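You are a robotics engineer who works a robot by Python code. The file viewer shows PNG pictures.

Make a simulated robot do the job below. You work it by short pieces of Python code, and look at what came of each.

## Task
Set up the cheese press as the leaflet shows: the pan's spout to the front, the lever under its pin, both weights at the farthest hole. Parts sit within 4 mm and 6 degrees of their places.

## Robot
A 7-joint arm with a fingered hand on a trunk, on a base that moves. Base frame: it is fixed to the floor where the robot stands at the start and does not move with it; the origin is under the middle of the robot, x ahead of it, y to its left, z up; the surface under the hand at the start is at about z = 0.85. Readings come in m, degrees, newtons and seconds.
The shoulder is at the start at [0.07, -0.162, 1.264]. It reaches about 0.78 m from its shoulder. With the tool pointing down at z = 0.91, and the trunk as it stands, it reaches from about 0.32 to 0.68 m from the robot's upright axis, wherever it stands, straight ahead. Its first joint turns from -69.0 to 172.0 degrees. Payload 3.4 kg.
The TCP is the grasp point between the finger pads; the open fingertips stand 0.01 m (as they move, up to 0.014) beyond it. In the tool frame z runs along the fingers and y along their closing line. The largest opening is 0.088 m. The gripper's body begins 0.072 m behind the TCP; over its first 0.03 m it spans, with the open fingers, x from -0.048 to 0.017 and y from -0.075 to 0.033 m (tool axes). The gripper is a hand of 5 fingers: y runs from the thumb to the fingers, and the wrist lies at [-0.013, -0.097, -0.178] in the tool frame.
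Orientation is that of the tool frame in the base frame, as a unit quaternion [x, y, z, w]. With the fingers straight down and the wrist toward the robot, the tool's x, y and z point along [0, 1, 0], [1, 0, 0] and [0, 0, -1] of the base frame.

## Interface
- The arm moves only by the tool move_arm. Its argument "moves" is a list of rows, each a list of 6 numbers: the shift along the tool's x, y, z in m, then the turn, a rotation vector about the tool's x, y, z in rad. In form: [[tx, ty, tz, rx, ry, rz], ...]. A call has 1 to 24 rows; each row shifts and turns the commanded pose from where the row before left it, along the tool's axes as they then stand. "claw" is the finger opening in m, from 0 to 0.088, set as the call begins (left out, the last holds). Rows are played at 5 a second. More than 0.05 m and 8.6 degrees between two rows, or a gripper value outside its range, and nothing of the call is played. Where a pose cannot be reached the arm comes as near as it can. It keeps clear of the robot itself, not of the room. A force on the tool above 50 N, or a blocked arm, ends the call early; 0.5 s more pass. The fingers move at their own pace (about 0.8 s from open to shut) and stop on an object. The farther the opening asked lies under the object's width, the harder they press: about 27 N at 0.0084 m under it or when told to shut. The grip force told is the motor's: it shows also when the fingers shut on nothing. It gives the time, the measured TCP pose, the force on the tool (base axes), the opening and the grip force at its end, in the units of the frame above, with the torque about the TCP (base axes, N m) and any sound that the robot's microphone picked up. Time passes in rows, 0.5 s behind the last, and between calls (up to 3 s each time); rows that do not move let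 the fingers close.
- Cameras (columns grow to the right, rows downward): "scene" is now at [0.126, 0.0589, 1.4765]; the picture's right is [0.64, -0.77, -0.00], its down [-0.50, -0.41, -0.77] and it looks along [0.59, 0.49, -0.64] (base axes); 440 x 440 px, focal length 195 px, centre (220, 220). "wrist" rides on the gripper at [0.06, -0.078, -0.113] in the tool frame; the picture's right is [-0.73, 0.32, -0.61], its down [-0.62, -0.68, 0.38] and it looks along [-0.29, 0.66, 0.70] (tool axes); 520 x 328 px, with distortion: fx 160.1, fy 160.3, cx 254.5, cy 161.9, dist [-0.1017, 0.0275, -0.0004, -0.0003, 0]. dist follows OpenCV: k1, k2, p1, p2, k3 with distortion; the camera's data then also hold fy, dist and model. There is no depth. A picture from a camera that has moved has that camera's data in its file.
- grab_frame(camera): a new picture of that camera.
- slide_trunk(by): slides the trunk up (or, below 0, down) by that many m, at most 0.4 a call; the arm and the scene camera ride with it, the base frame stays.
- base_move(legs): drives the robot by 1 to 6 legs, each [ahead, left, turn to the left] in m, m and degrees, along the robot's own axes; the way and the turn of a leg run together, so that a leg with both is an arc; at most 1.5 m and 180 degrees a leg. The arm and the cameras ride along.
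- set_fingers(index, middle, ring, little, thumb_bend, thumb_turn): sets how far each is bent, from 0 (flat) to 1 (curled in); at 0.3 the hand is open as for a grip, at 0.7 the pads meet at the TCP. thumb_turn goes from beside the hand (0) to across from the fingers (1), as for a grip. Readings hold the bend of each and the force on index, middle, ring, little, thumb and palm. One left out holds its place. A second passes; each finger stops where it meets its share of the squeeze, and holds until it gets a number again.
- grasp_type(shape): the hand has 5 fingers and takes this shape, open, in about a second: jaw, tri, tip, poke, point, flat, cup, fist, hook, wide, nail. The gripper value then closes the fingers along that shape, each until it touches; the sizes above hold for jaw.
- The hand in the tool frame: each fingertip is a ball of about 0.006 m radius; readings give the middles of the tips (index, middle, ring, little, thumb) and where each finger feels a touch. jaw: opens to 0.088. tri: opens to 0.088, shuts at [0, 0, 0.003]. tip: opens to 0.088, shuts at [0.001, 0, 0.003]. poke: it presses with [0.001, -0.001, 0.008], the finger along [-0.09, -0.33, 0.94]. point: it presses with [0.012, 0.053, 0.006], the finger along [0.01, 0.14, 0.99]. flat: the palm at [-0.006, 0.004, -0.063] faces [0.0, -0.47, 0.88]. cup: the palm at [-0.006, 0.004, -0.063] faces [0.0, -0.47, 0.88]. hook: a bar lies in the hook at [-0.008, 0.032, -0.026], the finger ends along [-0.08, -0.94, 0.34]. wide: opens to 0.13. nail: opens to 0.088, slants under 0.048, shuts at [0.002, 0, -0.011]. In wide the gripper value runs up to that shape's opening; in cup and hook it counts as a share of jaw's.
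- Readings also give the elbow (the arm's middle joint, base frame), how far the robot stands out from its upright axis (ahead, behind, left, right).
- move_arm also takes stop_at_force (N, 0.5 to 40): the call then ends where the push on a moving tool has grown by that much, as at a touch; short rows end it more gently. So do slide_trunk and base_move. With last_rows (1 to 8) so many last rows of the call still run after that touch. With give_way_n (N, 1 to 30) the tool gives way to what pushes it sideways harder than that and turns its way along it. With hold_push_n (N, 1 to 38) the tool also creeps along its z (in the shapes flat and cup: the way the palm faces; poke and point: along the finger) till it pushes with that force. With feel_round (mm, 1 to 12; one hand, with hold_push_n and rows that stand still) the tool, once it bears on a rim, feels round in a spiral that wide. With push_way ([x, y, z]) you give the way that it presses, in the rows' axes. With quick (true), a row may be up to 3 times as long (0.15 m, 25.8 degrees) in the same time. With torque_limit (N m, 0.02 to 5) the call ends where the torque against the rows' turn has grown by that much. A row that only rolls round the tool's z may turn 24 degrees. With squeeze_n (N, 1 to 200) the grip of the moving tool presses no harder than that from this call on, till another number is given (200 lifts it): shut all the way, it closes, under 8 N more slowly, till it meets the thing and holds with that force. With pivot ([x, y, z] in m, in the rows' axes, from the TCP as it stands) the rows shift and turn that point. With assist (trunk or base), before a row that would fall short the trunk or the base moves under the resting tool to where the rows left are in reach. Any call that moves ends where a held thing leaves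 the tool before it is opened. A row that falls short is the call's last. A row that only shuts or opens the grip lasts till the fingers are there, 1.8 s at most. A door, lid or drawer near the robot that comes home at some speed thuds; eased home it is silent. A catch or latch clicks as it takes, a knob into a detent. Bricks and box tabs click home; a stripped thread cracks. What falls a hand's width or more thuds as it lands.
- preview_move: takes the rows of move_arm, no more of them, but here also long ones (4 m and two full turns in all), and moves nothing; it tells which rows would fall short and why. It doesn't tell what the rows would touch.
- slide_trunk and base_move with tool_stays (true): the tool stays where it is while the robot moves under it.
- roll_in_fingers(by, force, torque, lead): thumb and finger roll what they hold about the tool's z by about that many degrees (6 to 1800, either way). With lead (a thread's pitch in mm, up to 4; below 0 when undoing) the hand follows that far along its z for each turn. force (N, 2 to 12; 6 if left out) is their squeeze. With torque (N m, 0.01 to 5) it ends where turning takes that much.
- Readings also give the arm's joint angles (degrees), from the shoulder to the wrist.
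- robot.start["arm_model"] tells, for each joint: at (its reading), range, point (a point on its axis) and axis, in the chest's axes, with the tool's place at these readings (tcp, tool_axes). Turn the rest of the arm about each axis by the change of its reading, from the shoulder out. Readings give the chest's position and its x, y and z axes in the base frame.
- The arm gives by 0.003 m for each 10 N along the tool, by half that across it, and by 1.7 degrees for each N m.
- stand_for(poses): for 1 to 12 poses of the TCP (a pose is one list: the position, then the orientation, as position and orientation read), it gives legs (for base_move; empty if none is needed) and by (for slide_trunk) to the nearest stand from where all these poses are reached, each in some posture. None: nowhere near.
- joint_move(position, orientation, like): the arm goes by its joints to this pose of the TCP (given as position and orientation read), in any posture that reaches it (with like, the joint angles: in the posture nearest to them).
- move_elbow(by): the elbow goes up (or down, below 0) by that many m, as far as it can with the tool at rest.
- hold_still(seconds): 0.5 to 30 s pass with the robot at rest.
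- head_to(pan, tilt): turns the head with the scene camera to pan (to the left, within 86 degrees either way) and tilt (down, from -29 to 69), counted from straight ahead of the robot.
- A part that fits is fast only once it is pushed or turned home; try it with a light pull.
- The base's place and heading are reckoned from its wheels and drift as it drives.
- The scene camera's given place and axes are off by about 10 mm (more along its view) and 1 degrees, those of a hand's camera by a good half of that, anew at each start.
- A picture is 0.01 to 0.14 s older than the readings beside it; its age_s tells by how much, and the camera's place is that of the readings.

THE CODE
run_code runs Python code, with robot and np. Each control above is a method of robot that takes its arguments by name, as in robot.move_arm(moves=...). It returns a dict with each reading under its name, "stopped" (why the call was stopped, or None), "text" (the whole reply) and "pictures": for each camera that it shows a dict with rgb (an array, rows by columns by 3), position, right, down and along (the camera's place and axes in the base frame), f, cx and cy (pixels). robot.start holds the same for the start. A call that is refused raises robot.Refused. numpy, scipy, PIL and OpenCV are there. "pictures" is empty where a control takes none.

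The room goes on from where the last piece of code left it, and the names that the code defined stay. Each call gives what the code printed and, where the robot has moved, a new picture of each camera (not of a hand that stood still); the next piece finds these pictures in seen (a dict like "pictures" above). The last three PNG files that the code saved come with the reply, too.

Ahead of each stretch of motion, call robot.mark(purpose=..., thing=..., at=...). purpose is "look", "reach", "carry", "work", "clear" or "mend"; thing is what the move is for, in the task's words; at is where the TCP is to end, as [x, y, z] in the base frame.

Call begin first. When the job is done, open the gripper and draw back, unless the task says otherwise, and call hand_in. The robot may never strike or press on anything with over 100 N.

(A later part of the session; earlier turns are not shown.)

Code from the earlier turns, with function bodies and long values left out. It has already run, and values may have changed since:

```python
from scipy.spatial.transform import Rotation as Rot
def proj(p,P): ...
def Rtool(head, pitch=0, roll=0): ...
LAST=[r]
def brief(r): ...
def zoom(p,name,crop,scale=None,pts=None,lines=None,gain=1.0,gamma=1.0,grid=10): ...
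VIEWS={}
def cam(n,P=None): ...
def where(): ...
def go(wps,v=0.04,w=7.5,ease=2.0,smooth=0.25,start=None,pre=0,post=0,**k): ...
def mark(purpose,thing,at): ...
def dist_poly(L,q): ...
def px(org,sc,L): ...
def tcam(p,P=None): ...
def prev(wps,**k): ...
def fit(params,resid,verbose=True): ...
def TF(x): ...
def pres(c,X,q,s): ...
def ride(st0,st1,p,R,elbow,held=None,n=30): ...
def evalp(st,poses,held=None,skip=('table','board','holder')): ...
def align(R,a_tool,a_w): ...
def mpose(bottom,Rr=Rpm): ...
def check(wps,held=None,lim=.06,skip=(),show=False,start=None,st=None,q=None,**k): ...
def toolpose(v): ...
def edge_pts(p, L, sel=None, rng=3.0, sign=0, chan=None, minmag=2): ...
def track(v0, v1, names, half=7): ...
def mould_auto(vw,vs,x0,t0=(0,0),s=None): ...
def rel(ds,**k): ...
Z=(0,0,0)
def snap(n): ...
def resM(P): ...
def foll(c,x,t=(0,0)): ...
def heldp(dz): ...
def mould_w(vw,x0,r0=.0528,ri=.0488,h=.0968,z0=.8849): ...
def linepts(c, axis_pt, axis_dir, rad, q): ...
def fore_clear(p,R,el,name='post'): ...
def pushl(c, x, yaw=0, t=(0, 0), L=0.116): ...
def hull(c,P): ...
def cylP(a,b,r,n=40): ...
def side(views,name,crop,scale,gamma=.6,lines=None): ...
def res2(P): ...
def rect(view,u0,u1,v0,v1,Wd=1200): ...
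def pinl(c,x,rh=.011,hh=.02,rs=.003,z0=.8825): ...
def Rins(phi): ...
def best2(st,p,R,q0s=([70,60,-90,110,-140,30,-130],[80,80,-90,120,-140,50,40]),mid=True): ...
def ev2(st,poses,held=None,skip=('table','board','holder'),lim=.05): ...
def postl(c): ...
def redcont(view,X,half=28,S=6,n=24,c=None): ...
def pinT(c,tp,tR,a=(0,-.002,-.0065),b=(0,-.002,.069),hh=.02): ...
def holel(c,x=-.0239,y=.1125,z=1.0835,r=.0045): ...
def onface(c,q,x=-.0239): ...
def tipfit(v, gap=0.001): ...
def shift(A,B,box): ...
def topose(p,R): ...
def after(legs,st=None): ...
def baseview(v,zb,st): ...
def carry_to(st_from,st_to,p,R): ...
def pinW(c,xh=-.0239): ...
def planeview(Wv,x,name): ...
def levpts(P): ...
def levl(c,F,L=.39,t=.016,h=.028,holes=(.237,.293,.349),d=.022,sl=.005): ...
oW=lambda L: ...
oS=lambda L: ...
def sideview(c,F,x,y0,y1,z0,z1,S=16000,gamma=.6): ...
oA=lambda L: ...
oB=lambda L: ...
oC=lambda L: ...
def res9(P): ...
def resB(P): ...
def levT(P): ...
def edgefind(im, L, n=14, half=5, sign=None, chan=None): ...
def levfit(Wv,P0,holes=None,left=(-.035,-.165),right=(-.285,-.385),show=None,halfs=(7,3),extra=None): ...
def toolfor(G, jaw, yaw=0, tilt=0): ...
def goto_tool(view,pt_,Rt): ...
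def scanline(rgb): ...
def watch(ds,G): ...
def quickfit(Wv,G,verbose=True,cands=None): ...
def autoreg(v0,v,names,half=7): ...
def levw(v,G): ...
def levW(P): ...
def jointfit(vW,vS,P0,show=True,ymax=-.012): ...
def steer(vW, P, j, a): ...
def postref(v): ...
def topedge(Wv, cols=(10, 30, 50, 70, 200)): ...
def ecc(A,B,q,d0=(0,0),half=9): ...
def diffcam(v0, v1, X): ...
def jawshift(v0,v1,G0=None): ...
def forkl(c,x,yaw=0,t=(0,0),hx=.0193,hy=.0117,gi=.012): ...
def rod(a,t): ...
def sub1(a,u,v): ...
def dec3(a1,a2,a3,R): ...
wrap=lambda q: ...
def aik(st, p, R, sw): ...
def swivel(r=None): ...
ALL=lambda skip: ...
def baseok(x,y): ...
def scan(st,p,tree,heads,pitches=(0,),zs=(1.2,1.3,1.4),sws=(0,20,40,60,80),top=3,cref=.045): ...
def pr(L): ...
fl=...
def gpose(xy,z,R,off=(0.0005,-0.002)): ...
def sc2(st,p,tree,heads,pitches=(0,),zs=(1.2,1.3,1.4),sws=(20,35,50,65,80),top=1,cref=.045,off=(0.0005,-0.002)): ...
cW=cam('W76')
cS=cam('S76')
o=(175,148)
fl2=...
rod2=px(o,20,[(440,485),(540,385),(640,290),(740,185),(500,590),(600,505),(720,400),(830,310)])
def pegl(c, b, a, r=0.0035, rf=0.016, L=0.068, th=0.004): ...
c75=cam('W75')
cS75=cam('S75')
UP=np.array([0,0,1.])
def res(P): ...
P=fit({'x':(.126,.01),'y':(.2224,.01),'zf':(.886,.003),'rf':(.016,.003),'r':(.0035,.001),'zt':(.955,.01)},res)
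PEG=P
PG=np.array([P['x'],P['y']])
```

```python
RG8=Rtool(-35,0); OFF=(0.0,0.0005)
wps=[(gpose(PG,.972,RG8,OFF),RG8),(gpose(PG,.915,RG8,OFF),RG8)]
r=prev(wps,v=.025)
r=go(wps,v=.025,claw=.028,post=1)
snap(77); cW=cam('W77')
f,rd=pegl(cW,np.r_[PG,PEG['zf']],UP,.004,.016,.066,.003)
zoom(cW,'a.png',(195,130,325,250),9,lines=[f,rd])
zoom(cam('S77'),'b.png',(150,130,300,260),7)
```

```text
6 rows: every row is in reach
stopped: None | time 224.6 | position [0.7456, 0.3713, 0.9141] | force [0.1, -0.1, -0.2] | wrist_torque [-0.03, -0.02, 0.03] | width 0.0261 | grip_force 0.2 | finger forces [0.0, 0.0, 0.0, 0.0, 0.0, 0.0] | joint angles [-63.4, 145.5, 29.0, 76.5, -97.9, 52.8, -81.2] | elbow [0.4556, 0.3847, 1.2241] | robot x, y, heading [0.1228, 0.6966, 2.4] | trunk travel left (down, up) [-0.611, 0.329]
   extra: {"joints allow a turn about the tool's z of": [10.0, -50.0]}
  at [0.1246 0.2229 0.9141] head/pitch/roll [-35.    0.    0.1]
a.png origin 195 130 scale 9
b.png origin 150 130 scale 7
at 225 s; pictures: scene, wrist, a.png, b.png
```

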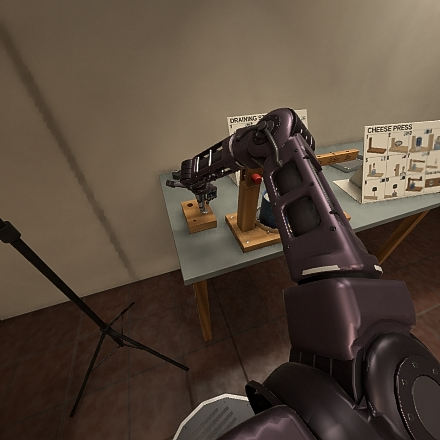

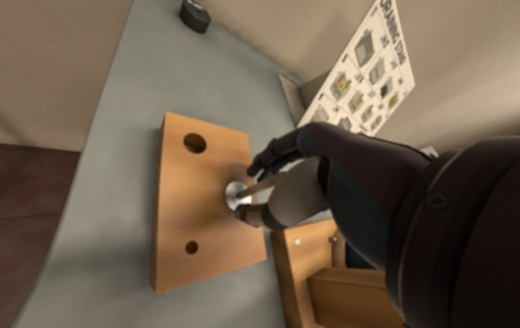

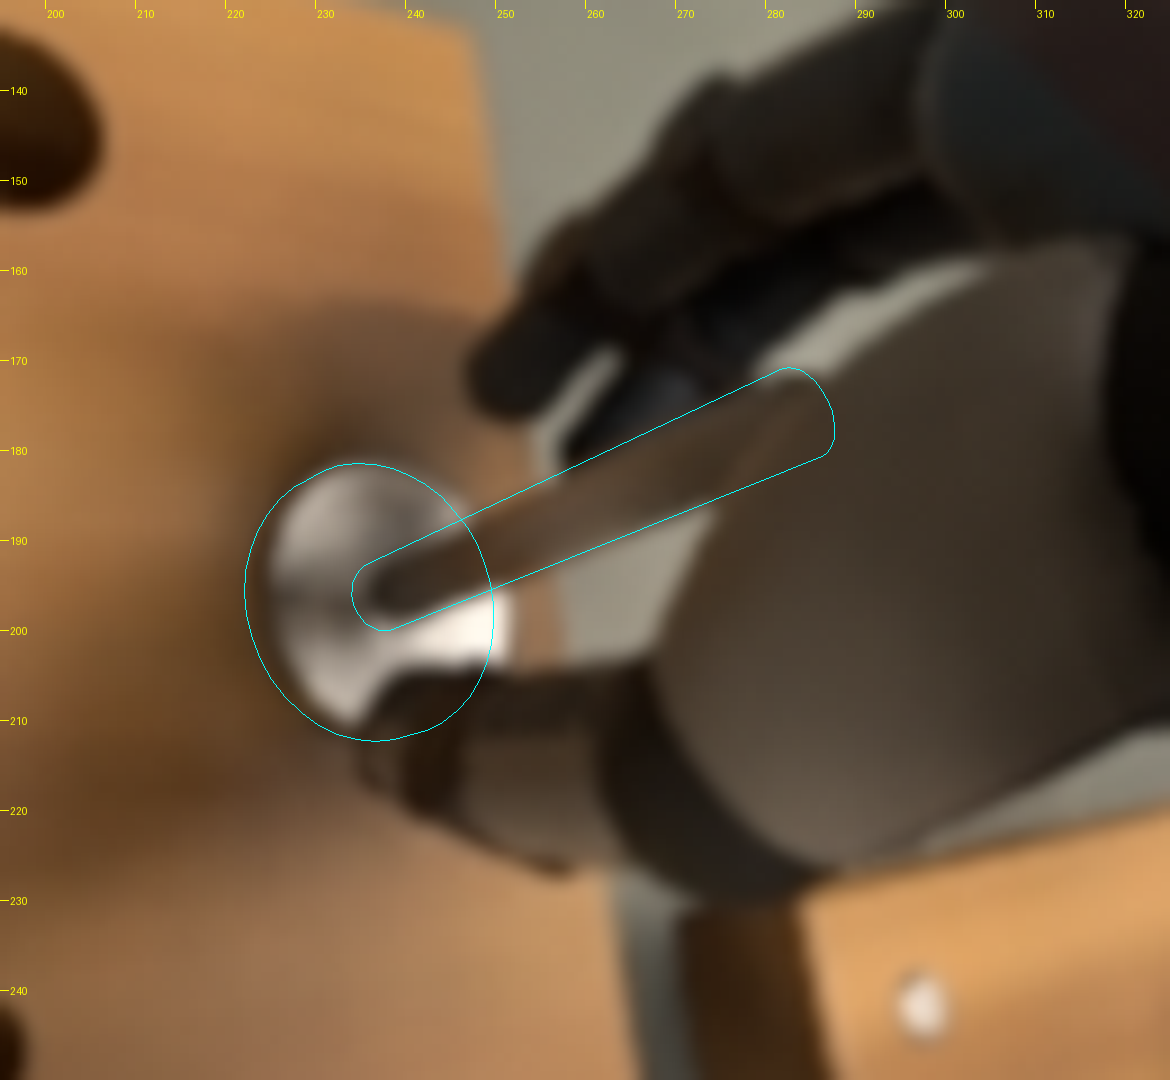

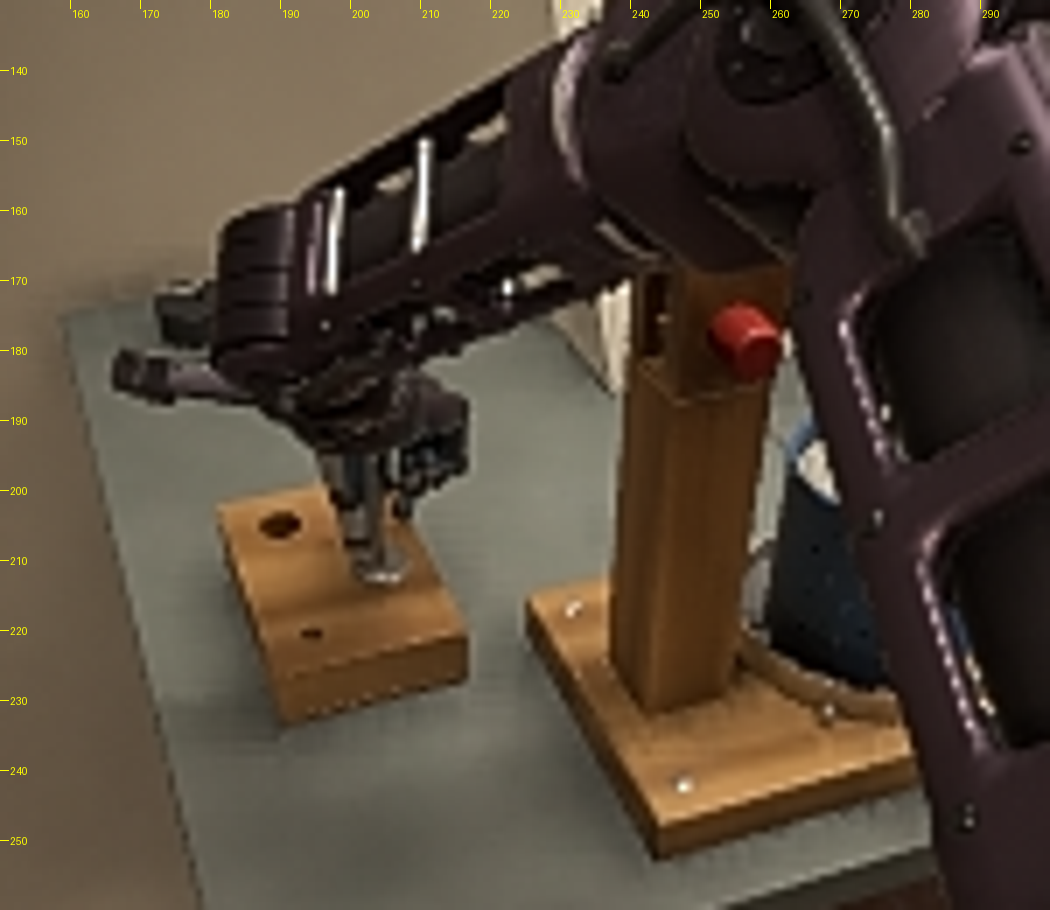

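```python
tW=tcam(W77); p7,R7=toolpose('W77'); print(p7, R7.T@(np.r_[PG,.9141]-p7))
tips_=np.array(W77['r_fingertips']); print(tips_)
def sph(c,X,r):
    d=X-c['position']; d/=np.linalg.norm(d); a=np.cross(d,[0,0,1.]); a/=np.linalg.norm(a); b=np.cross(d,a); t=np.linspace(0,2*np.pi,40)
    return proj(c,X+r*(np.outer(np.cos(t),a)+np.outer(np.sin(t),b)))
zoom(tW,'a.png',(215,160,295,225),15,lines=[sph(tW,t,.006) for t in tips_[[0,1,4]]],gamma=.6)
zoom(tW,'b.png',(215,160,295,225),15,gamma=.6)
```

```text
[0.1256 0.2237 0.9142] [0.0001 0.0017 0.0001]
[[ 0.0075  0.0203  0.0029]
 [-0.0079  0.02    0.0028]
 [-0.0212 -0.0061 -0.046 ]
 [-0.0307 -0.0072 -0.0513]
 [-0.0004 -0.02    0.0032]]
a.png origin 215 160 scale 15
b.png origin 215 160 scale 15
at 225 s; pictures: a.png, b.png
```

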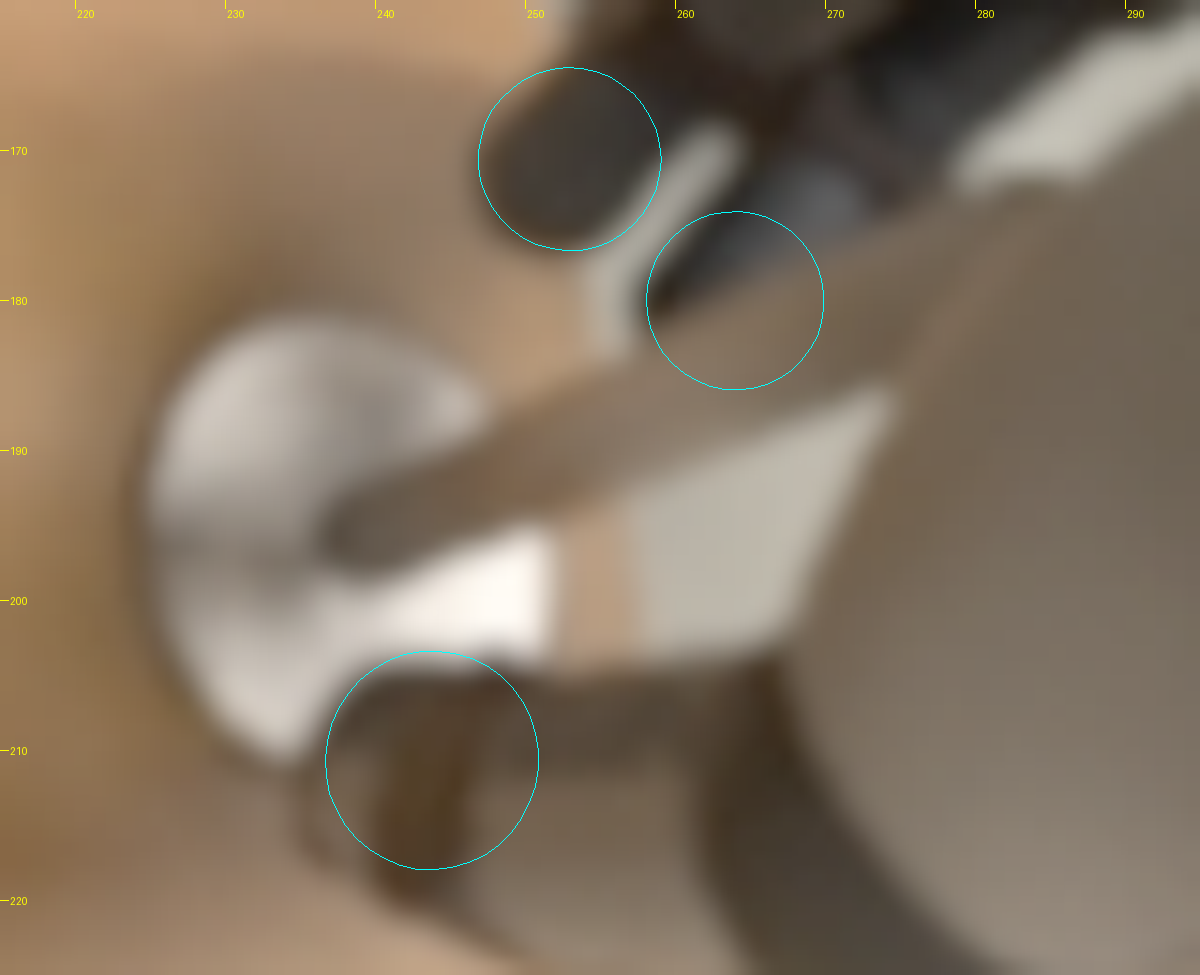

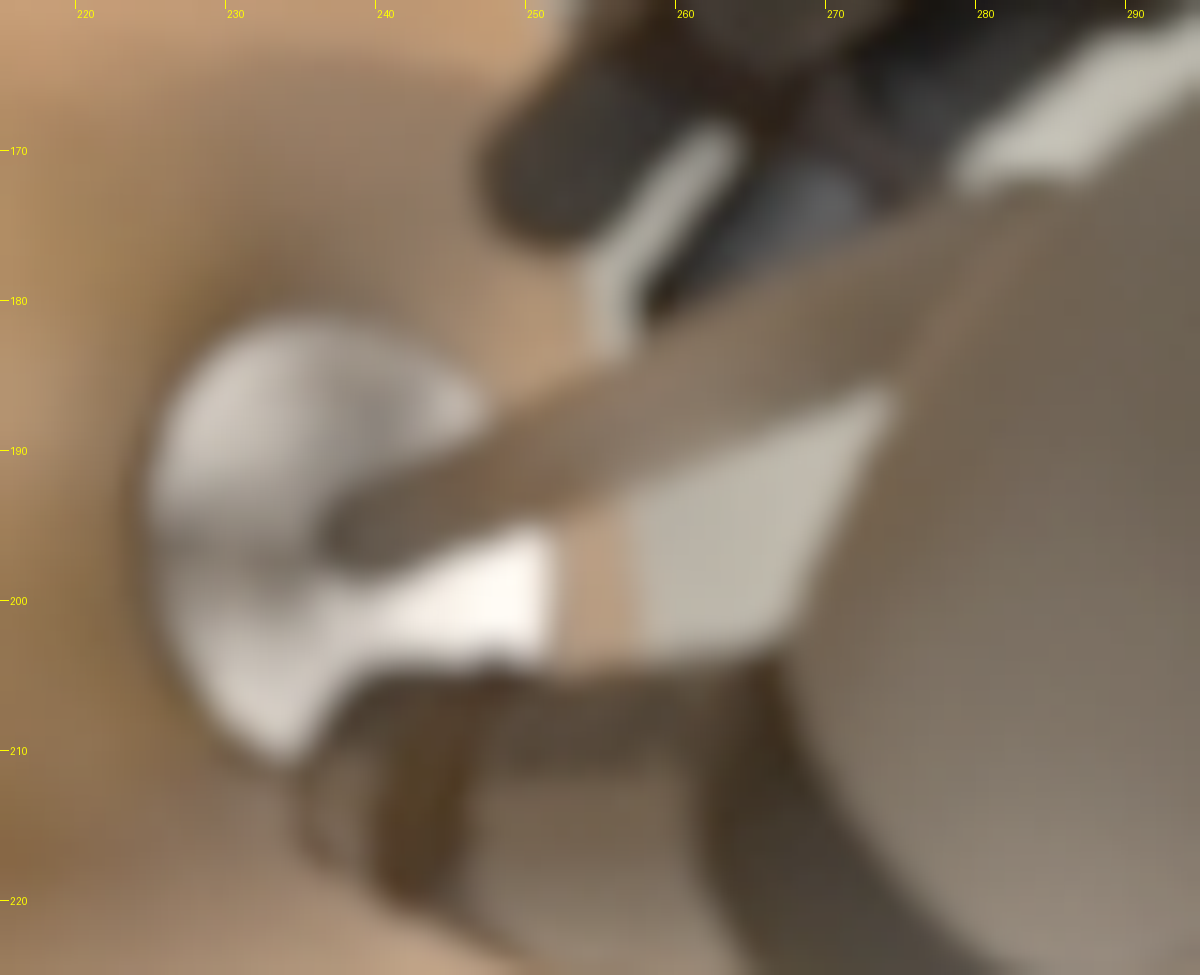

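```python
o=(215,160)
fl3=px(o,15,[(148,510),(170,410),(230,335),(310,312),(400,332),(475,385),(552,560),(550,640),(160,620),(205,700),(270,762)])
rod3=px(o,15,[(400,470),(480,432),(600,368),(700,305),(800,255),(900,215),(420,567),(520,528),(650,487),(750,447),(860,398)])
base3=px(o,15,[(318,535),(365,582)])
def res(P):
    b=np.array([P['x'],P['y'],P['z']]); a=np.array([P['ax'],P['ay'],-1.]); a/=np.linalg.norm(a)
    f=proj(tW,cylP(b,b+a*1e-4,.016)); f=hull(tW,cylP(b,b+a*1e-4,P['rf'])); rd=hull(tW,cylP(b,b+a*.066,P['r']))
    return [dist_poly(f,fl3)/.4,dist_poly(rd,rod3)/.4,dist_poly(rd,base3)/.6]
P=fit({'x':(0,.005),'y':(0,.005),'z':(.0285,.002),'ax':(0,.01),'ay':(0,.01),'rf':(.016,.0005),'r':(.004,.0004)},res)
```

```text
x -0.0008 +- 0.0008
  y 0.002 +- 0.0011
  z 0.0273 +- 0.0019
  ax 0.0095 +- 0.0071
  ay 0.004 +- 0.0089
  rf 0.0167 +- 0.0003
  r 0.0038 +- 0.0001
  res [[0.8, 0.3, -0.7, -0.1, 0.4, 0.1, 0.2, -0.5, -0.3, -0.3, -0.8], [1.4, 1.5, 0.6, -1.5, -1.8, -0.5, 1.6, 1.2, -0.8, -1.1, -0.6], [0.7, 1.7]]
at 225 s; pictures: none, as the robot has not moved
```

```python
r=robot.move_arm(moves=[[0.]*6]*2,claw=0.0,squeeze_n=11); brief(r); where(); print(r['fingertips'])
snap(78); tW=tcam(W78)
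zoom(tW,'a.png',(215,160,295,225),15,gamma=.6)
```

```text
stopped: None | time 226.3 | position [0.7455, 0.3735, 0.9143] | force [-1.3, 2.7, 0.1] | wrist_torque [0.03, 0.01, 0.01] | width 0.0 | grip_force 10.0 | finger forces [4.6, 3.9, 0.0, 0.0, 7.2, 0.1] | joint angles [-63.4, 145.5, 29.1, 76.6, -97.9, 52.8, -81.2] | elbow [0.4556, 0.3847, 1.2241] | robot x, y, heading [0.1228, 0.6967, 2.4] | trunk travel left (down, up) [-0.611, 0.329]
   extra: {'mean force': [-0.2, 0.59, 0.08], 'touch': [[0.0037, 0.0064, 0.0031], [-0.0042, 0.0058, -0.0011], None, None, [-0.0013, 0.0019, 0.002]], "joints allow a turn about the tool's z of": [10.0, -50.0]}
  at [0.1239 0.2249 0.9143] head/pitch/roll [-35.    0.    0.1]
[[0.0079, 0.0073, 0.0028], [-0.0088, 0.0022, 0.0009], [-0.0207, -0.006, -0.0504], [-0.0302, -0.0067, -0.054], [-0.0003, -0.0025, 0.0022]]
a.png origin 215 160 scale 15
at 226 s; pictures: scene, wrist, a.png
```

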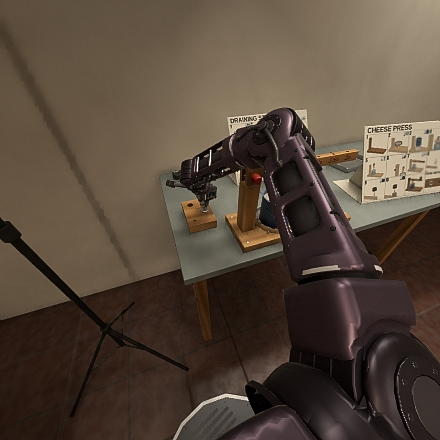

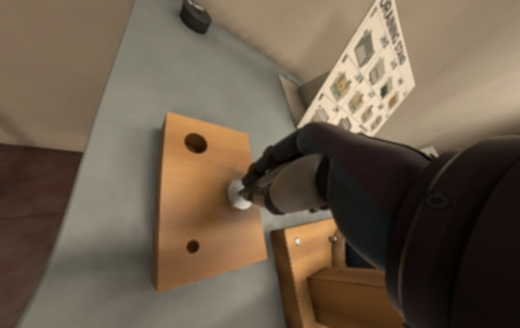

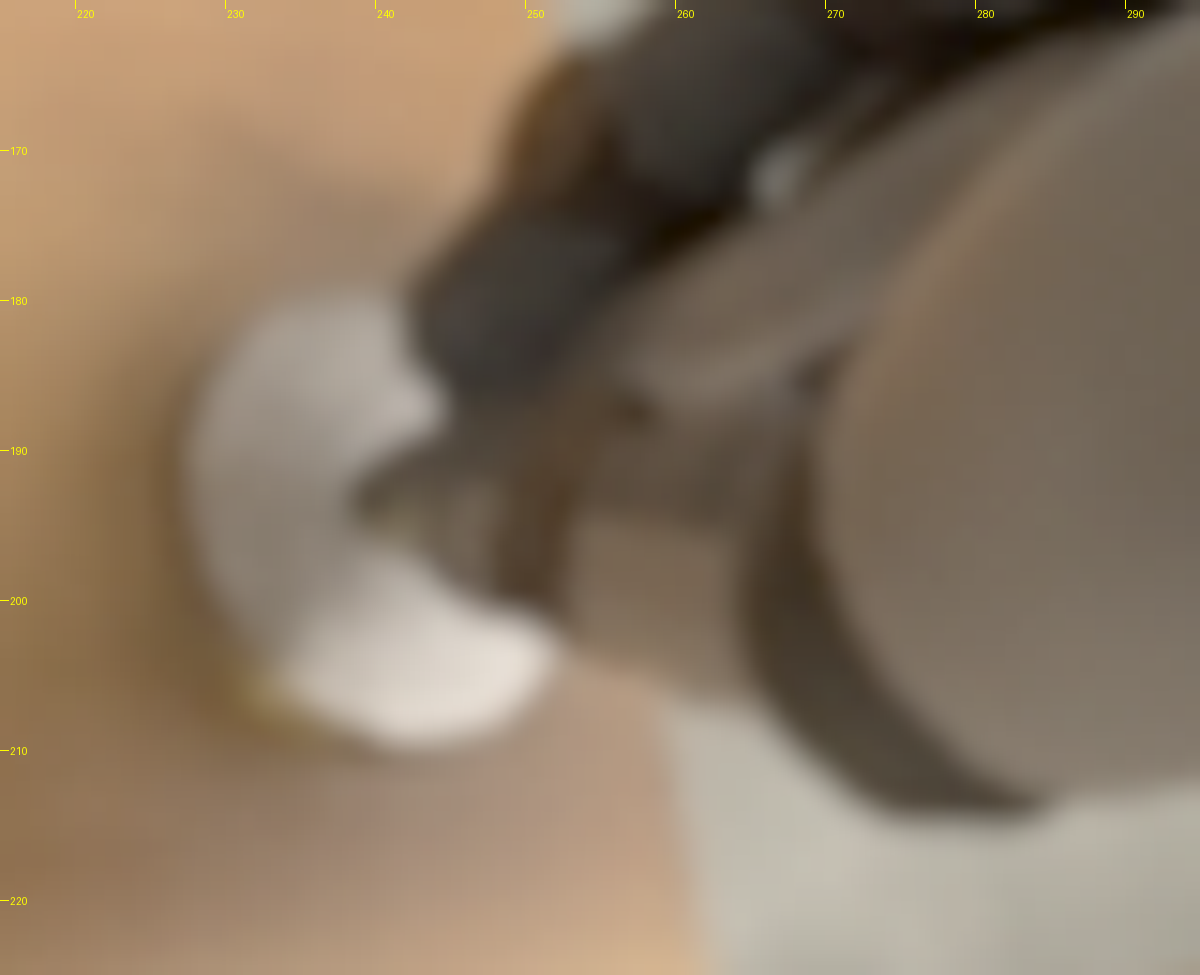

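```python
for v_ in VIEWS:
    if v_[0]=='W':
        p_=VIEWS[v_][0]
        if 'r_fingertips' in p_ and int(v_[1:].rstrip('abcdefgh') or 0)<34: print(v_,np.array(p_['r_fingertips']).tolist())
print(LAST[0]['text'])
```

```text
W0 [[0.0047, 0.0492, 0.0015], [-0.0087, 0.0497, 0.0036], [-0.023, 0.05, 0.0001], [-0.0357, 0.0482, -0.0164], [0.0001, -0.0501, 0.0005]]
W2 [[0.0047, 0.0492, 0.0015], [-0.0087, 0.0497, 0.0036], [-0.023, 0.05, 0.0001], [-0.0357, 0.0482, -0.0164], [0.0001, -0.0501, 0.0005]]
W3 [[0.0068, 0.0177, 0.003], [-0.0066, 0.0183, 0.0029], [-0.0205, -0.0058, -0.0461], [-0.0299, -0.0069, -0.0522], [-0.0006, -0.0181, 0.0027]]
W4 [[0.0068, 0.0177, 0.003], [-0.0066, 0.0183, 0.0029], [-0.0205, -0.0058, -0.0461], [-0.0299, -0.0069, -0.0522], [-0.0006, -0.0181, 0.0027]]
W5 [[0.0078, 0.004, 0.0027], [-0.008, 0.0033, 0.003], [-0.0214, -0.0072, -0.0497], [-0.0298, -0.007, -0.0545], [-0.0003, -0.005, 0.002]]
W6 [[0.0063, 0.0061, 0.0029], [-0.0072, 0.0044, 0.0039], [-0.021, -0.0044, -0.0548], [-0.0311, -0.0039, -0.0594], [-0.0007, -0.0026, 0.001]]
W7 [[0.0063, 0.0061, 0.0029], [-0.0072, 0.0044, 0.0039], [-0.0206, -0.003, -0.0547], [-0.0311, -0.0039, -0.0594], [-0.0007, -0.0026, 0.001]]
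W8 [[0.0063, 0.0061, 0.0029], [-0.0072, 0.0044, 0.0039], [-0.0206, -0.003, -0.0547], [-0.0311, -0.0039, -0.0594], [-0.0007, -0.0026, 0.001]]
W9 [[0.0069, 0.0064, 0.0031], [-0.0072, 0.0041, 0.0036], [-0.0206, -0.003, -0.0547], [-0.0311, -0.0039, -0.0594], [-0.0007, -0.0026, 0.001]]
W10 [[0.0074, 0.0052, 0.0031], [-0.0076, 0.0032, 0.0028], [-0.0206, -0.003, -0.0547], [-0.0311, -0.0039, -0.0594], [0.0006, -0.0043, 0.0011]]
W11 [[0.0074, 0.0052, 0.0031], [-0.0076, 0.0032, 0.0028], [-0.0206, -0.003, -0.0547], [-0.0311, -0.0039, -0.0594], [0.0006, -0.0043, 0.0011]]
W12 [[0.0083, 0.0123, 0.0031], [-0.0091, 0.0131, 0.0034], [-0.0211, -0.0056, -0.0471], [-0.0311, -0.007, -0.0529], [0.0002, -0.014, 0.0033]]
W14 [[0.0083, 0.0123, 0.0031], [-0.0091, 0.0131, 0.0034], [-0.0211, -0.0056, -0.0471], [-0.0311, -0.007, -0.0529], [0.0002, -0.014, 0.0033]]
W15 [[0.0056, 0.07, -0.0123], [-0.0093, 0.0709, -0.0105], [-0.0231, 0.0709, -0.0138], [-0.0385, 0.066, -0.0327], [0.0001, -0.0705, -0.0129]]
W16 [[0.0056, 0.07, -0.0123], [-0.0093, 0.0709, -0.0105], [-0.0231, 0.0709, -0.0138], [-0.0385, 0.066, -0.0327], [-0.0007, -0.0706, -0.0136]]
W17 [[0.0046, 0.0606, -0.0055], [-0.009, 0.0589, -0.002], [-0.0232, 0.0559, -0.0025], [-0.0364, 0.0517, -0.0188], [0.0012, -0.0681, -0.0104]]
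W18 [[0.0057, 0.0358, 0.003], [-0.01, 0.0385, 0.0035], [-0.0237, 0.0284, 0.001], [-0.0408, 0.0216, -0.0094], [-0.001, -0.0272, 0.0036]]
W19 [[0.0057, 0.0358, 0.003], [-0.0088, 0.0374, 0.0039], [-0.0237, 0.0284, 0.001], [-0.0261, -0.0139, -0.0339], [0.0002, -0.0228, 0.0024]]
W20 [[0.0051, 0.0514, 0.0012], [-0.0106, 0.0495, 0.0053], [-0.0224, 0.0454, 0.0006], [-0.028, -0.0127, -0.0443], [0.0053, -0.0318, 0.0048]]
W21 [[0.0051, 0.0514, 0.0012], [-0.0108, 0.0492, 0.0041], [-0.0239, 0.0467, 0.0012], [-0.028, -0.0127, -0.0443], [0.0054, -0.0323, 0.0049]]
W22 [[0.0045, 0.0537, 0.0007], [-0.0108, 0.0492, 0.0041], [-0.0239, 0.0467, 0.0012], [-0.028, -0.0127, -0.0443], [0.0054, -0.0323, 0.0049]]
W23 [[0.0045, 0.0537, 0.0007], [-0.0108, 0.0492, 0.0041], [-0.0239, 0.0467, 0.0012], [-0.028, -0.0127, -0.0443], [0.0054, -0.0323, 0.0049]]
W24 [[0.0045, 0.0537, 0.0007], [-0.0108, 0.0492, 0.0041], [-0.0239, 0.0467, 0.0012], [-0.028, -0.0127, -0.0443], [0.0054, -0.0323, 0.0049]]
W25 [[0.0045, 0.0537, 0.0007], [-0.0108, 0.0492, 0.0041], [-0.0239, 0.0467, 0.0012], [-0.028, -0.0127, -0.0443], [0.0054, -0.0323, 0.0049]]
W26 [[0.0078, 0.051, 0.0013], [-0.0056, 0.0509, 0.0043], [-0.0199, 0.0488, 0.0009], [-0.028, -0.0127, -0.0443], [0.0031, -0.0318, 0.0046]]
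W27 [[0.0015, 0.0541, -0.0002], [-0.0122, 0.0527, 0.0045], [-0.0264, 0.049, 0.0013], [-0.028, -0.0127, -0.0443], [0.001, -0.0296, 0.0049]]
W28 [[0.0017, 0.0554, 0.0003], [-0.0122, 0.0546, 0.0049], [-0.0264, 0.049, 0.0013], [-0.028, -0.0127, -0.0443], [0.0015, -0.0296, 0.0045]]
W29 [[0.0017, 0.0554, 0.0003], [-0.0122, 0.0546, 0.0049], [-0.0264, 0.049, 0.0013], [-0.028, -0.0127, -0.0443], [0.0016, -0.0298, 0.0044]]
W30 [[0.0017, 0.0554, 0.0003], [-0.0122, 0.0546, 0.0049], [-0.0264, 0.049, 0.0013], [-0.028, -0.0127, -0.0443], [0.0016, -0.0298, 0.0044]]
W31 [[0.0043, 0.0381, 0.0046], [-0.0092, 0.0232, 0.0033], [-0.0229, 0.015, 0.0005], [-0.028, -0.0127, -0.0443], [0.0188, -0.0138, 0.0015]]
W32 [[0.0069, 0.049, 0.0024], [-0.0073, 0.0497, 0.0035], [-0.0203, -0.0071, -0.043], [-0.03, -0.008, -0.0507], [0.0007, -0.0493, 0.0016]]
W33 [[0.0074, 0.0365, 0.0033], [-0.0069, 0.0343, 0.0035], [-0.0207, -0.0057, -0.046], [-0.0308, -0.0071, -0.0523], [0.0003, -0.0359, 0.0021]]
time: 226.3
position: [0.7455, 0.3735, 0.9143]
orientation: [0.942, 0.334, 0.001, 0.0]
force: [-1.3, 2.7, 0.1]
mean force: [-0.2, 0.59, 0.08]
wrist_torque: [0.03, 0.01, 0.01]
width: 0.0
grip_force: 10.0
shape: tri
bend: [0.69, 0.72, 0.98, 0.99, 0.71, 1.0]
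finger forces: [4.6, 3.9, 0.0, 0.0, 7.2, 0.1]
fingertips: [[0.0079, 0.0073, 0.0028], [-0.0088, 0.0022, 0.0009], [-0.0207, -0.006, -0.0504], [-0.0302, -0.0067, -0.054], [-0.0003, -0.0025, 0.0022]]
touch: [[0.0037, 0.0064, 0.0031], [-0.0042, 0.0058, -0.0011], -, -, [-0.0013, 0.0019, 0.002]]
joint angles: [-63.4, 145.5, 29.1, 76.6, -97.9, 52.8, -81.2]
elbow: [0.4556, 0.3847, 1.2241]
joints allow a turn about the tool's z of: [10.0, -50.0]
trunk travel left (down, up): [-0.611, 0.329]
robot x, y, heading: [0.1228, 0.6967, 2.4]
stands out: [0.642, 0.261, 0.261, 0.4]
chest position: [0.126, 0.6943, 1.1277]
chest axes: [[0.9992, 0.0396, -0.0008], [-0.0396, 0.9992, 0.0013], [0.0009, -0.0013, 1.0]]
head pan, tilt: [-38.1, 42.0]
at 226 s; pictures: none, as the robot has not moved
```

```python
mark('mend','peg',np.r_[PG,.966])
r=rel([Z,Z,Z,(0,0,.012),(0,0,.022),(0,0,.018)],claw=.04)
r=robot.grasp_type(shape='tip'); brief(r); where(); print(r['fingertips'])
snap(79); cW=cam('W79')
f,rd=pegl(cW,np.r_[PG,PEG['zf']],UP,.004,.016,.066,.003)
zoom(cW,'a.png',(195,130,325,250),9,lines=[f,rd])
```

```text
stopped: None | time 228.8 | position [0.7461, 0.3717, 0.9666] | force [-0.3, 0.8, -0.6] | wrist_torque [-0.04, 0.0, 0.02] | width 0.0404 | grip_force 0.1 | finger forces [0.0, 0.0, 0.0, 0.0, 0.1, 0.1] | joint angles [-57.1, 144.4, 30.8, 76.8, -93.9, 57.8, -87.6] | elbow [0.4369, 0.3793, 1.2481] | robot x, y, heading [0.1228, 0.6966, 2.4] | trunk travel left (down, up) [-0.611, 0.329]
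   extra: {"joints allow a turn about the tool's z of": [20.0, -60.0]}
  at [0.125  0.2234 0.9666] head/pitch/roll [-35.    0.    0.1]
stopped: None | time 229.7 | position [0.7464, 0.37, 0.9665] | force [1.0, 0.4, 0.1] | wrist_torque [0.03, 0.0, 0.0] | width 0.0761 | grip_force 0.1 | finger forces [0.0, 0.1, 0.0, 0.0, 0.1, 0.1] | joint angles [-57.1, 144.4, 30.7, 76.8, -94.0, 57.8, -87.5] | elbow [0.4382, 0.3801, 1.2422] | robot x, y, heading [0.1228, 0.6966, 2.4] | trunk travel left (down, up) [-0.611, 0.329]
  at [0.1257 0.2218 0.9665] head/pitch/roll [-35.    0.    0.1]
[[0.0018, 0.0488, 0.0021], [-0.0076, -0.003, -0.0383], [-0.0209, -0.0062, -0.047], [-0.0312, -0.0061, -0.0519], [-0.0001, -0.0507, 0.0016]]
a.png origin 195 130 scale 9
at 232 s; pictures: scene, wrist, a.png
```

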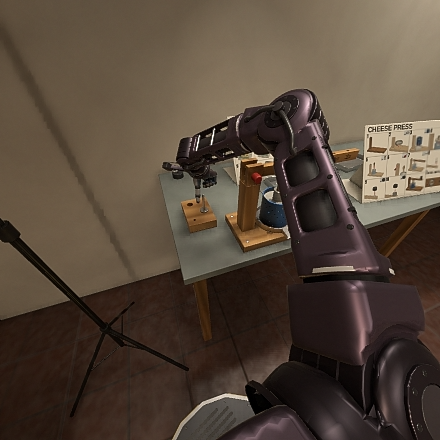

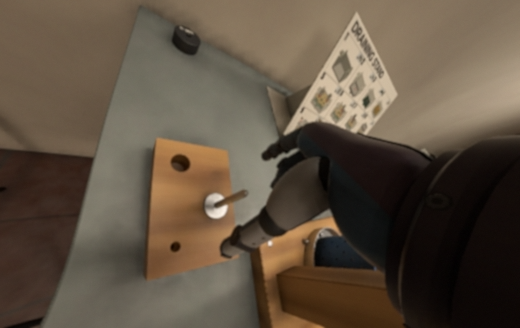

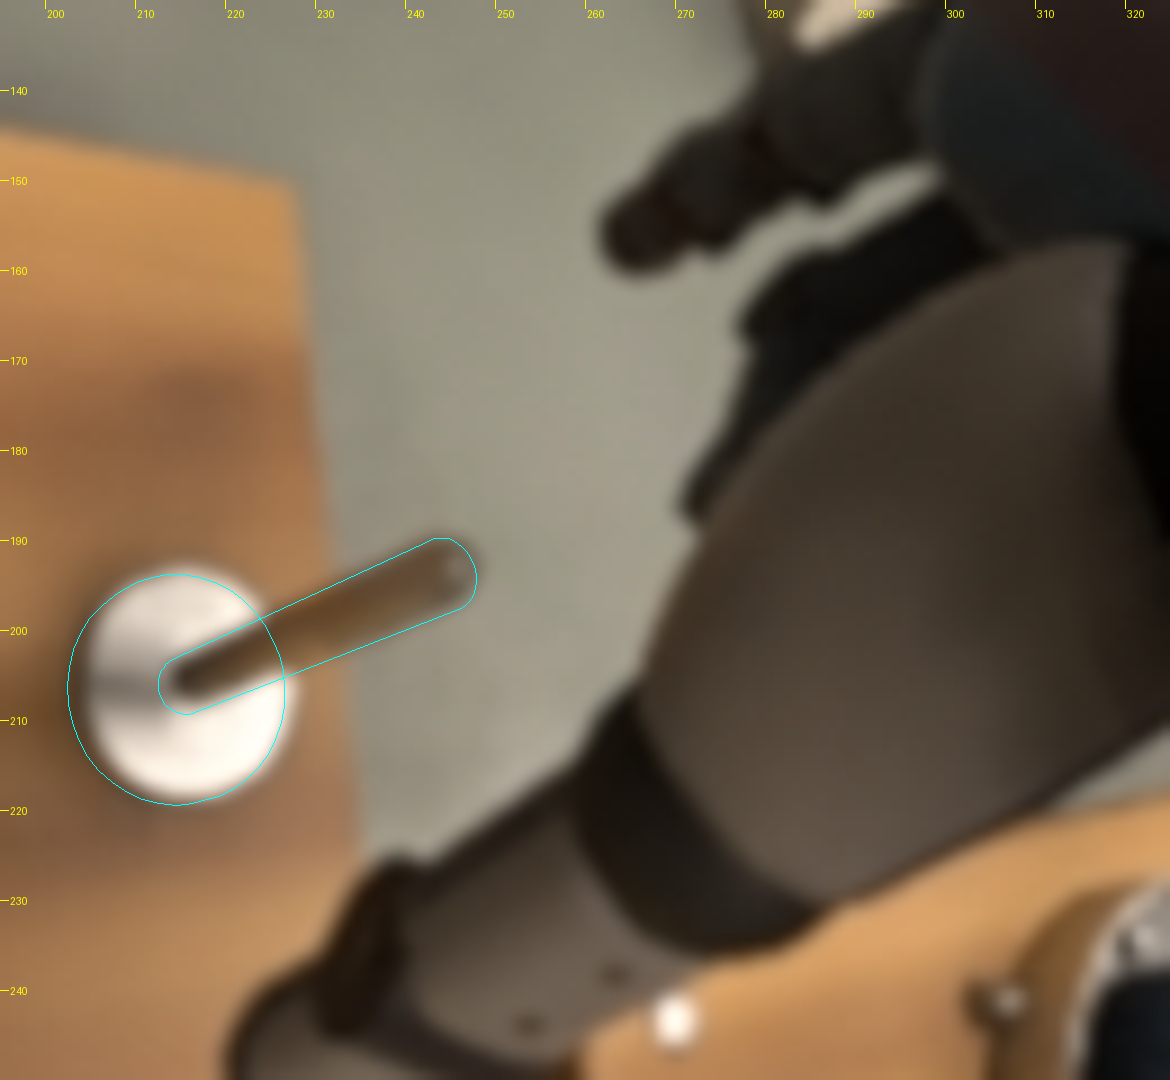

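```python
tW=tcam(W79); zoom(tW,'a.png',(198,183,254,224),20)
print(W79['r_fingertips'])
```

```text
a.png origin 198 183 scale 20
[[0.0018, 0.0488, 0.0021], [-0.0076, -0.003, -0.0383], [-0.0209, -0.0062, -0.047], [-0.0312, -0.0061, -0.0519], [-0.0001, -0.0507, 0.0016]]
at 232 s; pictures: a.png
```

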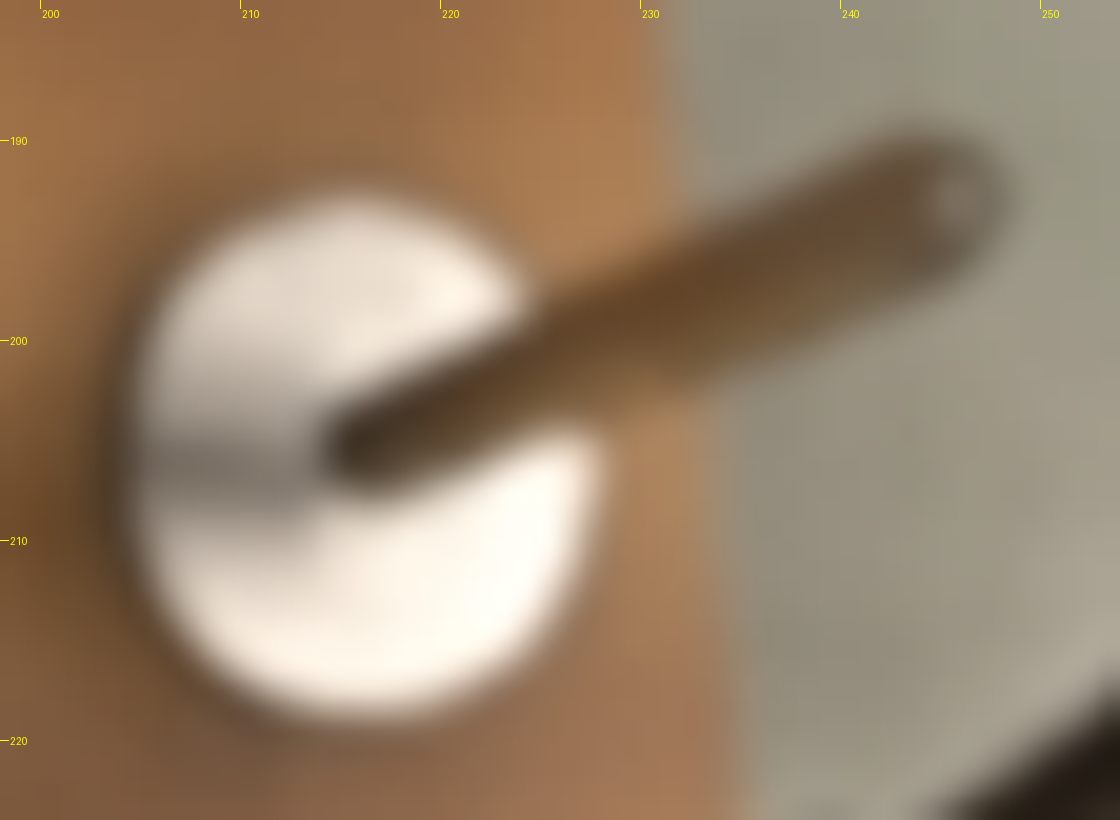

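```python
o=(198,183)
fl4=px(o,20,[(132,440),(160,320),(240,232),(355,192),(450,222),(515,280),(600,470),(580,570),(520,660),(440,708),(360,722),(260,700),(175,620)])
rod4=px(o,20,[(420,368),(520,318),(720,210),(860,142),(440,484),(540,436),(740,378),(880,318)])
base4=px(o,20,[(318,445),(365,500)])
tW7=tcam(W77); tW9=tcam(W79); p9,R9=toolpose('W79'); p7,R7=toolpose('W77'); p6_,R6_=toolpose('W76'); tW6=tcam(W76)
def res(P):
    out=[]; b=np.array([P['x'],P['y'],P['z']]); a=np.array([P['ax'],P['ay'],1.]); a/=np.linalg.norm(a)
    for t_,p_,R_,d_,fl_,rd_,bs_ in [(tW7,p7,R7,P['d7'],fl3,rod3,base3),(tW9,p9,R9,0,fl4,rod4,base4),(tW6,p6_,R6_,P['d6'],fl2[2:8],rod2,None)]:
        bb=R_.T@(b-p_-d_); aa=R_.T@a
        f=hull(t_,cylP(bb,bb+aa*1e-4,P['rf'])); rd=hull(t_,cylP(bb,bb+aa*.066,P['r']))
        out+=[dist_poly(f,fl_)/.4,dist_poly(rd,rd_)/.5]+([dist_poly(rd,bs_)/.7] if bs_ is not None else [])
    out.append(pres(tW9,R9.T@(b+a*P['L']-p9),px(o,20,[(955,198)]),.5)); out.append(pres(tW6,R6_.T@(b+a*P['L']-p6_-P['d6']),px((175,148),20,[(815,222)]),.5))
    return out
P=fit({'x':(.127,.005),'y':(.223,.005),'z':(.886,.003),'ax':(0,.005),'ay':(0,.005),'rf':(.0165,.001),'r':(.004,.0004),'L':(.066,.005),'d7':([0,0,0],.0006),'d6':([0,0,0],.001)},res)
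PEG2=P; b_t=R9.T@(np.array([P['x'],P['y'],P['z']])-p9); print('tool',b_t)
```

```text
x 0.1274 +- 0.0004
  y 0.2222 +- 0.001
  z 0.8872 +- 0.0021
  ax 0.0038 +- 0.0034
  ay -0.0005 +- 0.0044
  rf 0.0165 +- 0.0002
  r 0.0039 +- 0.0001
  L 0.0659 +- 0.001
  d7 [ 0.0005  0.     -0.0002] +- [0.0002 0.0004 0.0005]
  d6 [ 0.0011 -0.0015  0.0009] +- [0.0006 0.0006 0.001 ]
  res [[0.6, 0.3, -0.5, 0.0, 0.3, -0.1, -0.4, -1.1, -0.6, -0.7, -1.2], [1.4, 1.4, 0.6, -1.3, -1.6, -0.7, 1.1, 0.9, -0.6, -0.7, -0.2], [0.8, 1.3], [1.6, 0.9, 0.4, -0.9, -0.1, 0.9, -0.1, 0.1, 0.1, 0.2, -0.1, -0.7, -0.1], [0.5, 0.3, -0.9, -1.1, 0.7, 1.4, -0.6, -0.3], [0.4, 1.1], [-0.8, -0.0, 0.5, 0.5, 1.1, 0.6], [0.1, 0.0, 0.3, -0.1, 0.0, -0.2, -0.3, -0.8], [0.3, -0.1], [-0.6, -0.1]]
tool [-0.0001  0.001   0.0788]
at 232 s; pictures: none, as the robot has not moved
```

```python
mark('reach','peg',np.r_[PG,.932])
rows=[[-.0004,.0005,.004,0,0,0],[-.0004,.0005,.009,0,0,0],[0,0,.010,0,0,0],[0,0,.008,0,0,0],[0,0,.0035,0,0,0],[0.]*6]
r=robot.move_arm(moves=rows,claw=.022); brief(r); where(); print(r['fingertips'])
snap(80); tW=tcam(W80)
b_=b_t+[.0008,-.001,-.0345]
tips_=np.array(r['fingertips'])
zoom(tW,'a.png',(205,160,295,225),13,gamma=.6,lines=[hull(tW,cylP(b_,b_+[0,0,-1e-4],.0165)),hull(tW,cylP(b_,b_+[0,0,-.066],.004))]+[sph(tW,t,.006) for t in tips_[[0,1,4]]])
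```

```text
stopped: None | time 233.3 | position [0.7461, 0.37, 0.9324] | force [0.5, 0.4, 0.5] | wrist_torque [0.0, 0.0, 0.01] | width 0.0235 | grip_force 0.0 | finger forces [0.1, 0.0, 0.1, 0.0, 0.1, 0.0] | joint angles [-61.0, 144.9, 29.5, 76.5, -96.3, 54.4, -83.9] | elbow [0.4468, 0.3802, 1.2342] | robot x, y, heading [0.1228, 0.6966, 2.4] | trunk travel left (down, up) [-0.611, 0.329]
   extra: {"joints allow a turn about the tool's z of": [10.0, -60.0]}
  at [0.1254 0.2217 0.9324] head/pitch/roll [-35.    0.    0.1]
[[0.0014, 0.0138, 0.002], [-0.0069, -0.0038, -0.0401], [-0.0209, -0.0062, -0.047], [-0.0312, -0.0061, -0.0519], [0.0002, -0.0155, 0.0018]]
a.png origin 205 160 scale 13
at 233 s; pictures: scene, wrist, a.png
```

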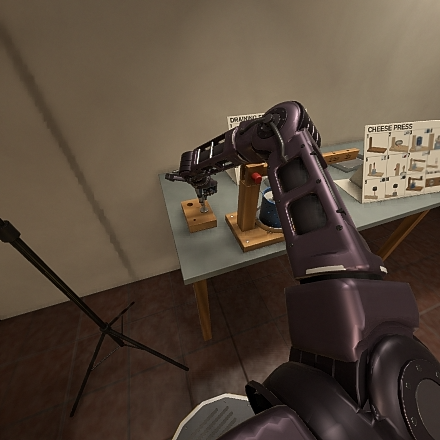

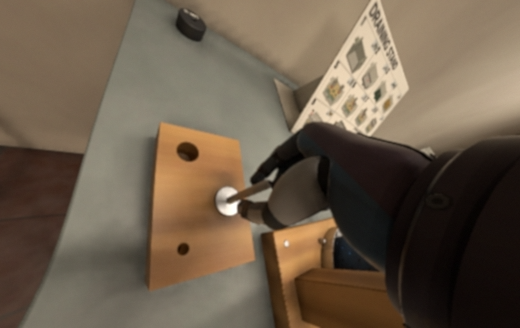

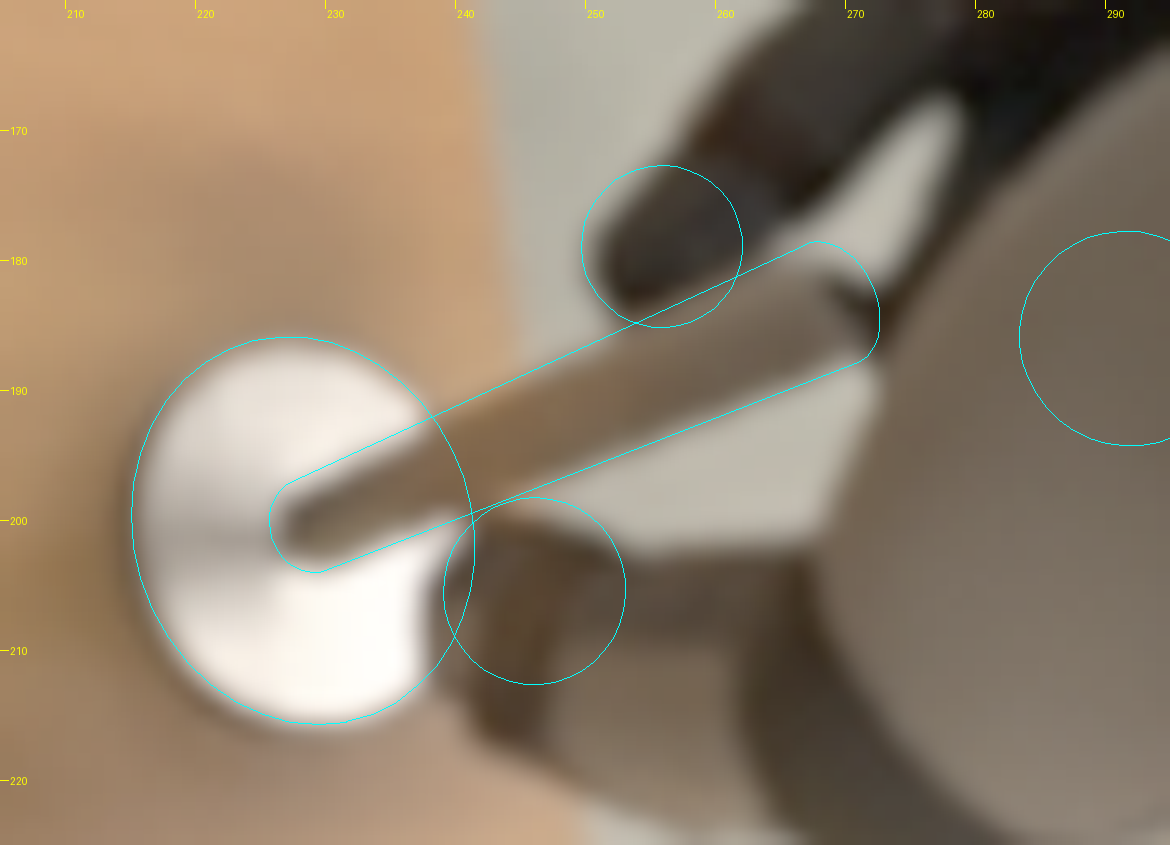

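```python
r=robot.move_arm(moves=[[0.]*6]*2,claw=0.0,squeeze_n=7); brief(r); where(); print(r['fingertips'])
snap(81); tW=tcam(W81)
zoom(tW,'a.png',(205,160,295,225),13,gamma=.6,lines=[hull(tW,cylP(b_,b_+[0,0,-1e-4],.0165)),hull(tW,cylP(b_,b_+[0,0,-.066],.004))])
```

```text
stopped: None | time 234.9 | position [0.7461, 0.3699, 0.9323] | force [0.4, -0.2, 0.3] | wrist_torque [0.0, -0.01, -0.02] | width 0.0045 | grip_force 6.9 | finger forces [6.5, 0.1, 0.1, 0.1, 6.2, 0.1] | joint angles [-61.0, 144.9, 29.5, 76.5, -96.3, 54.4, -83.9] | elbow [0.4468, 0.3802, 1.2342] | robot x, y, heading [0.1228, 0.6966, 2.4] | trunk travel left (down, up) [-0.611, 0.329]
   extra: {'mean force': [-0.15, 0.22, 0.21], 'touch': [[0.0018, 0.0052, 0.0036], None, None, None, [0.0021, -0.0029, 0.0022]], "joints allow a turn about the tool's z of": [10.0, -60.0]}
  at [0.1255 0.2216 0.9323] head/pitch/roll [-35.    0.    0.1]
[[0.0011, 0.008, 0.003], [-0.0065, -0.0033, -0.0442], [-0.0207, -0.0059, -0.0496], [-0.03, -0.0059, -0.0551], [-0.0001, -0.0065, 0.0026]]
a.png origin 205 160 scale 13
at 235 s; pictures: scene, wrist, a.png
```

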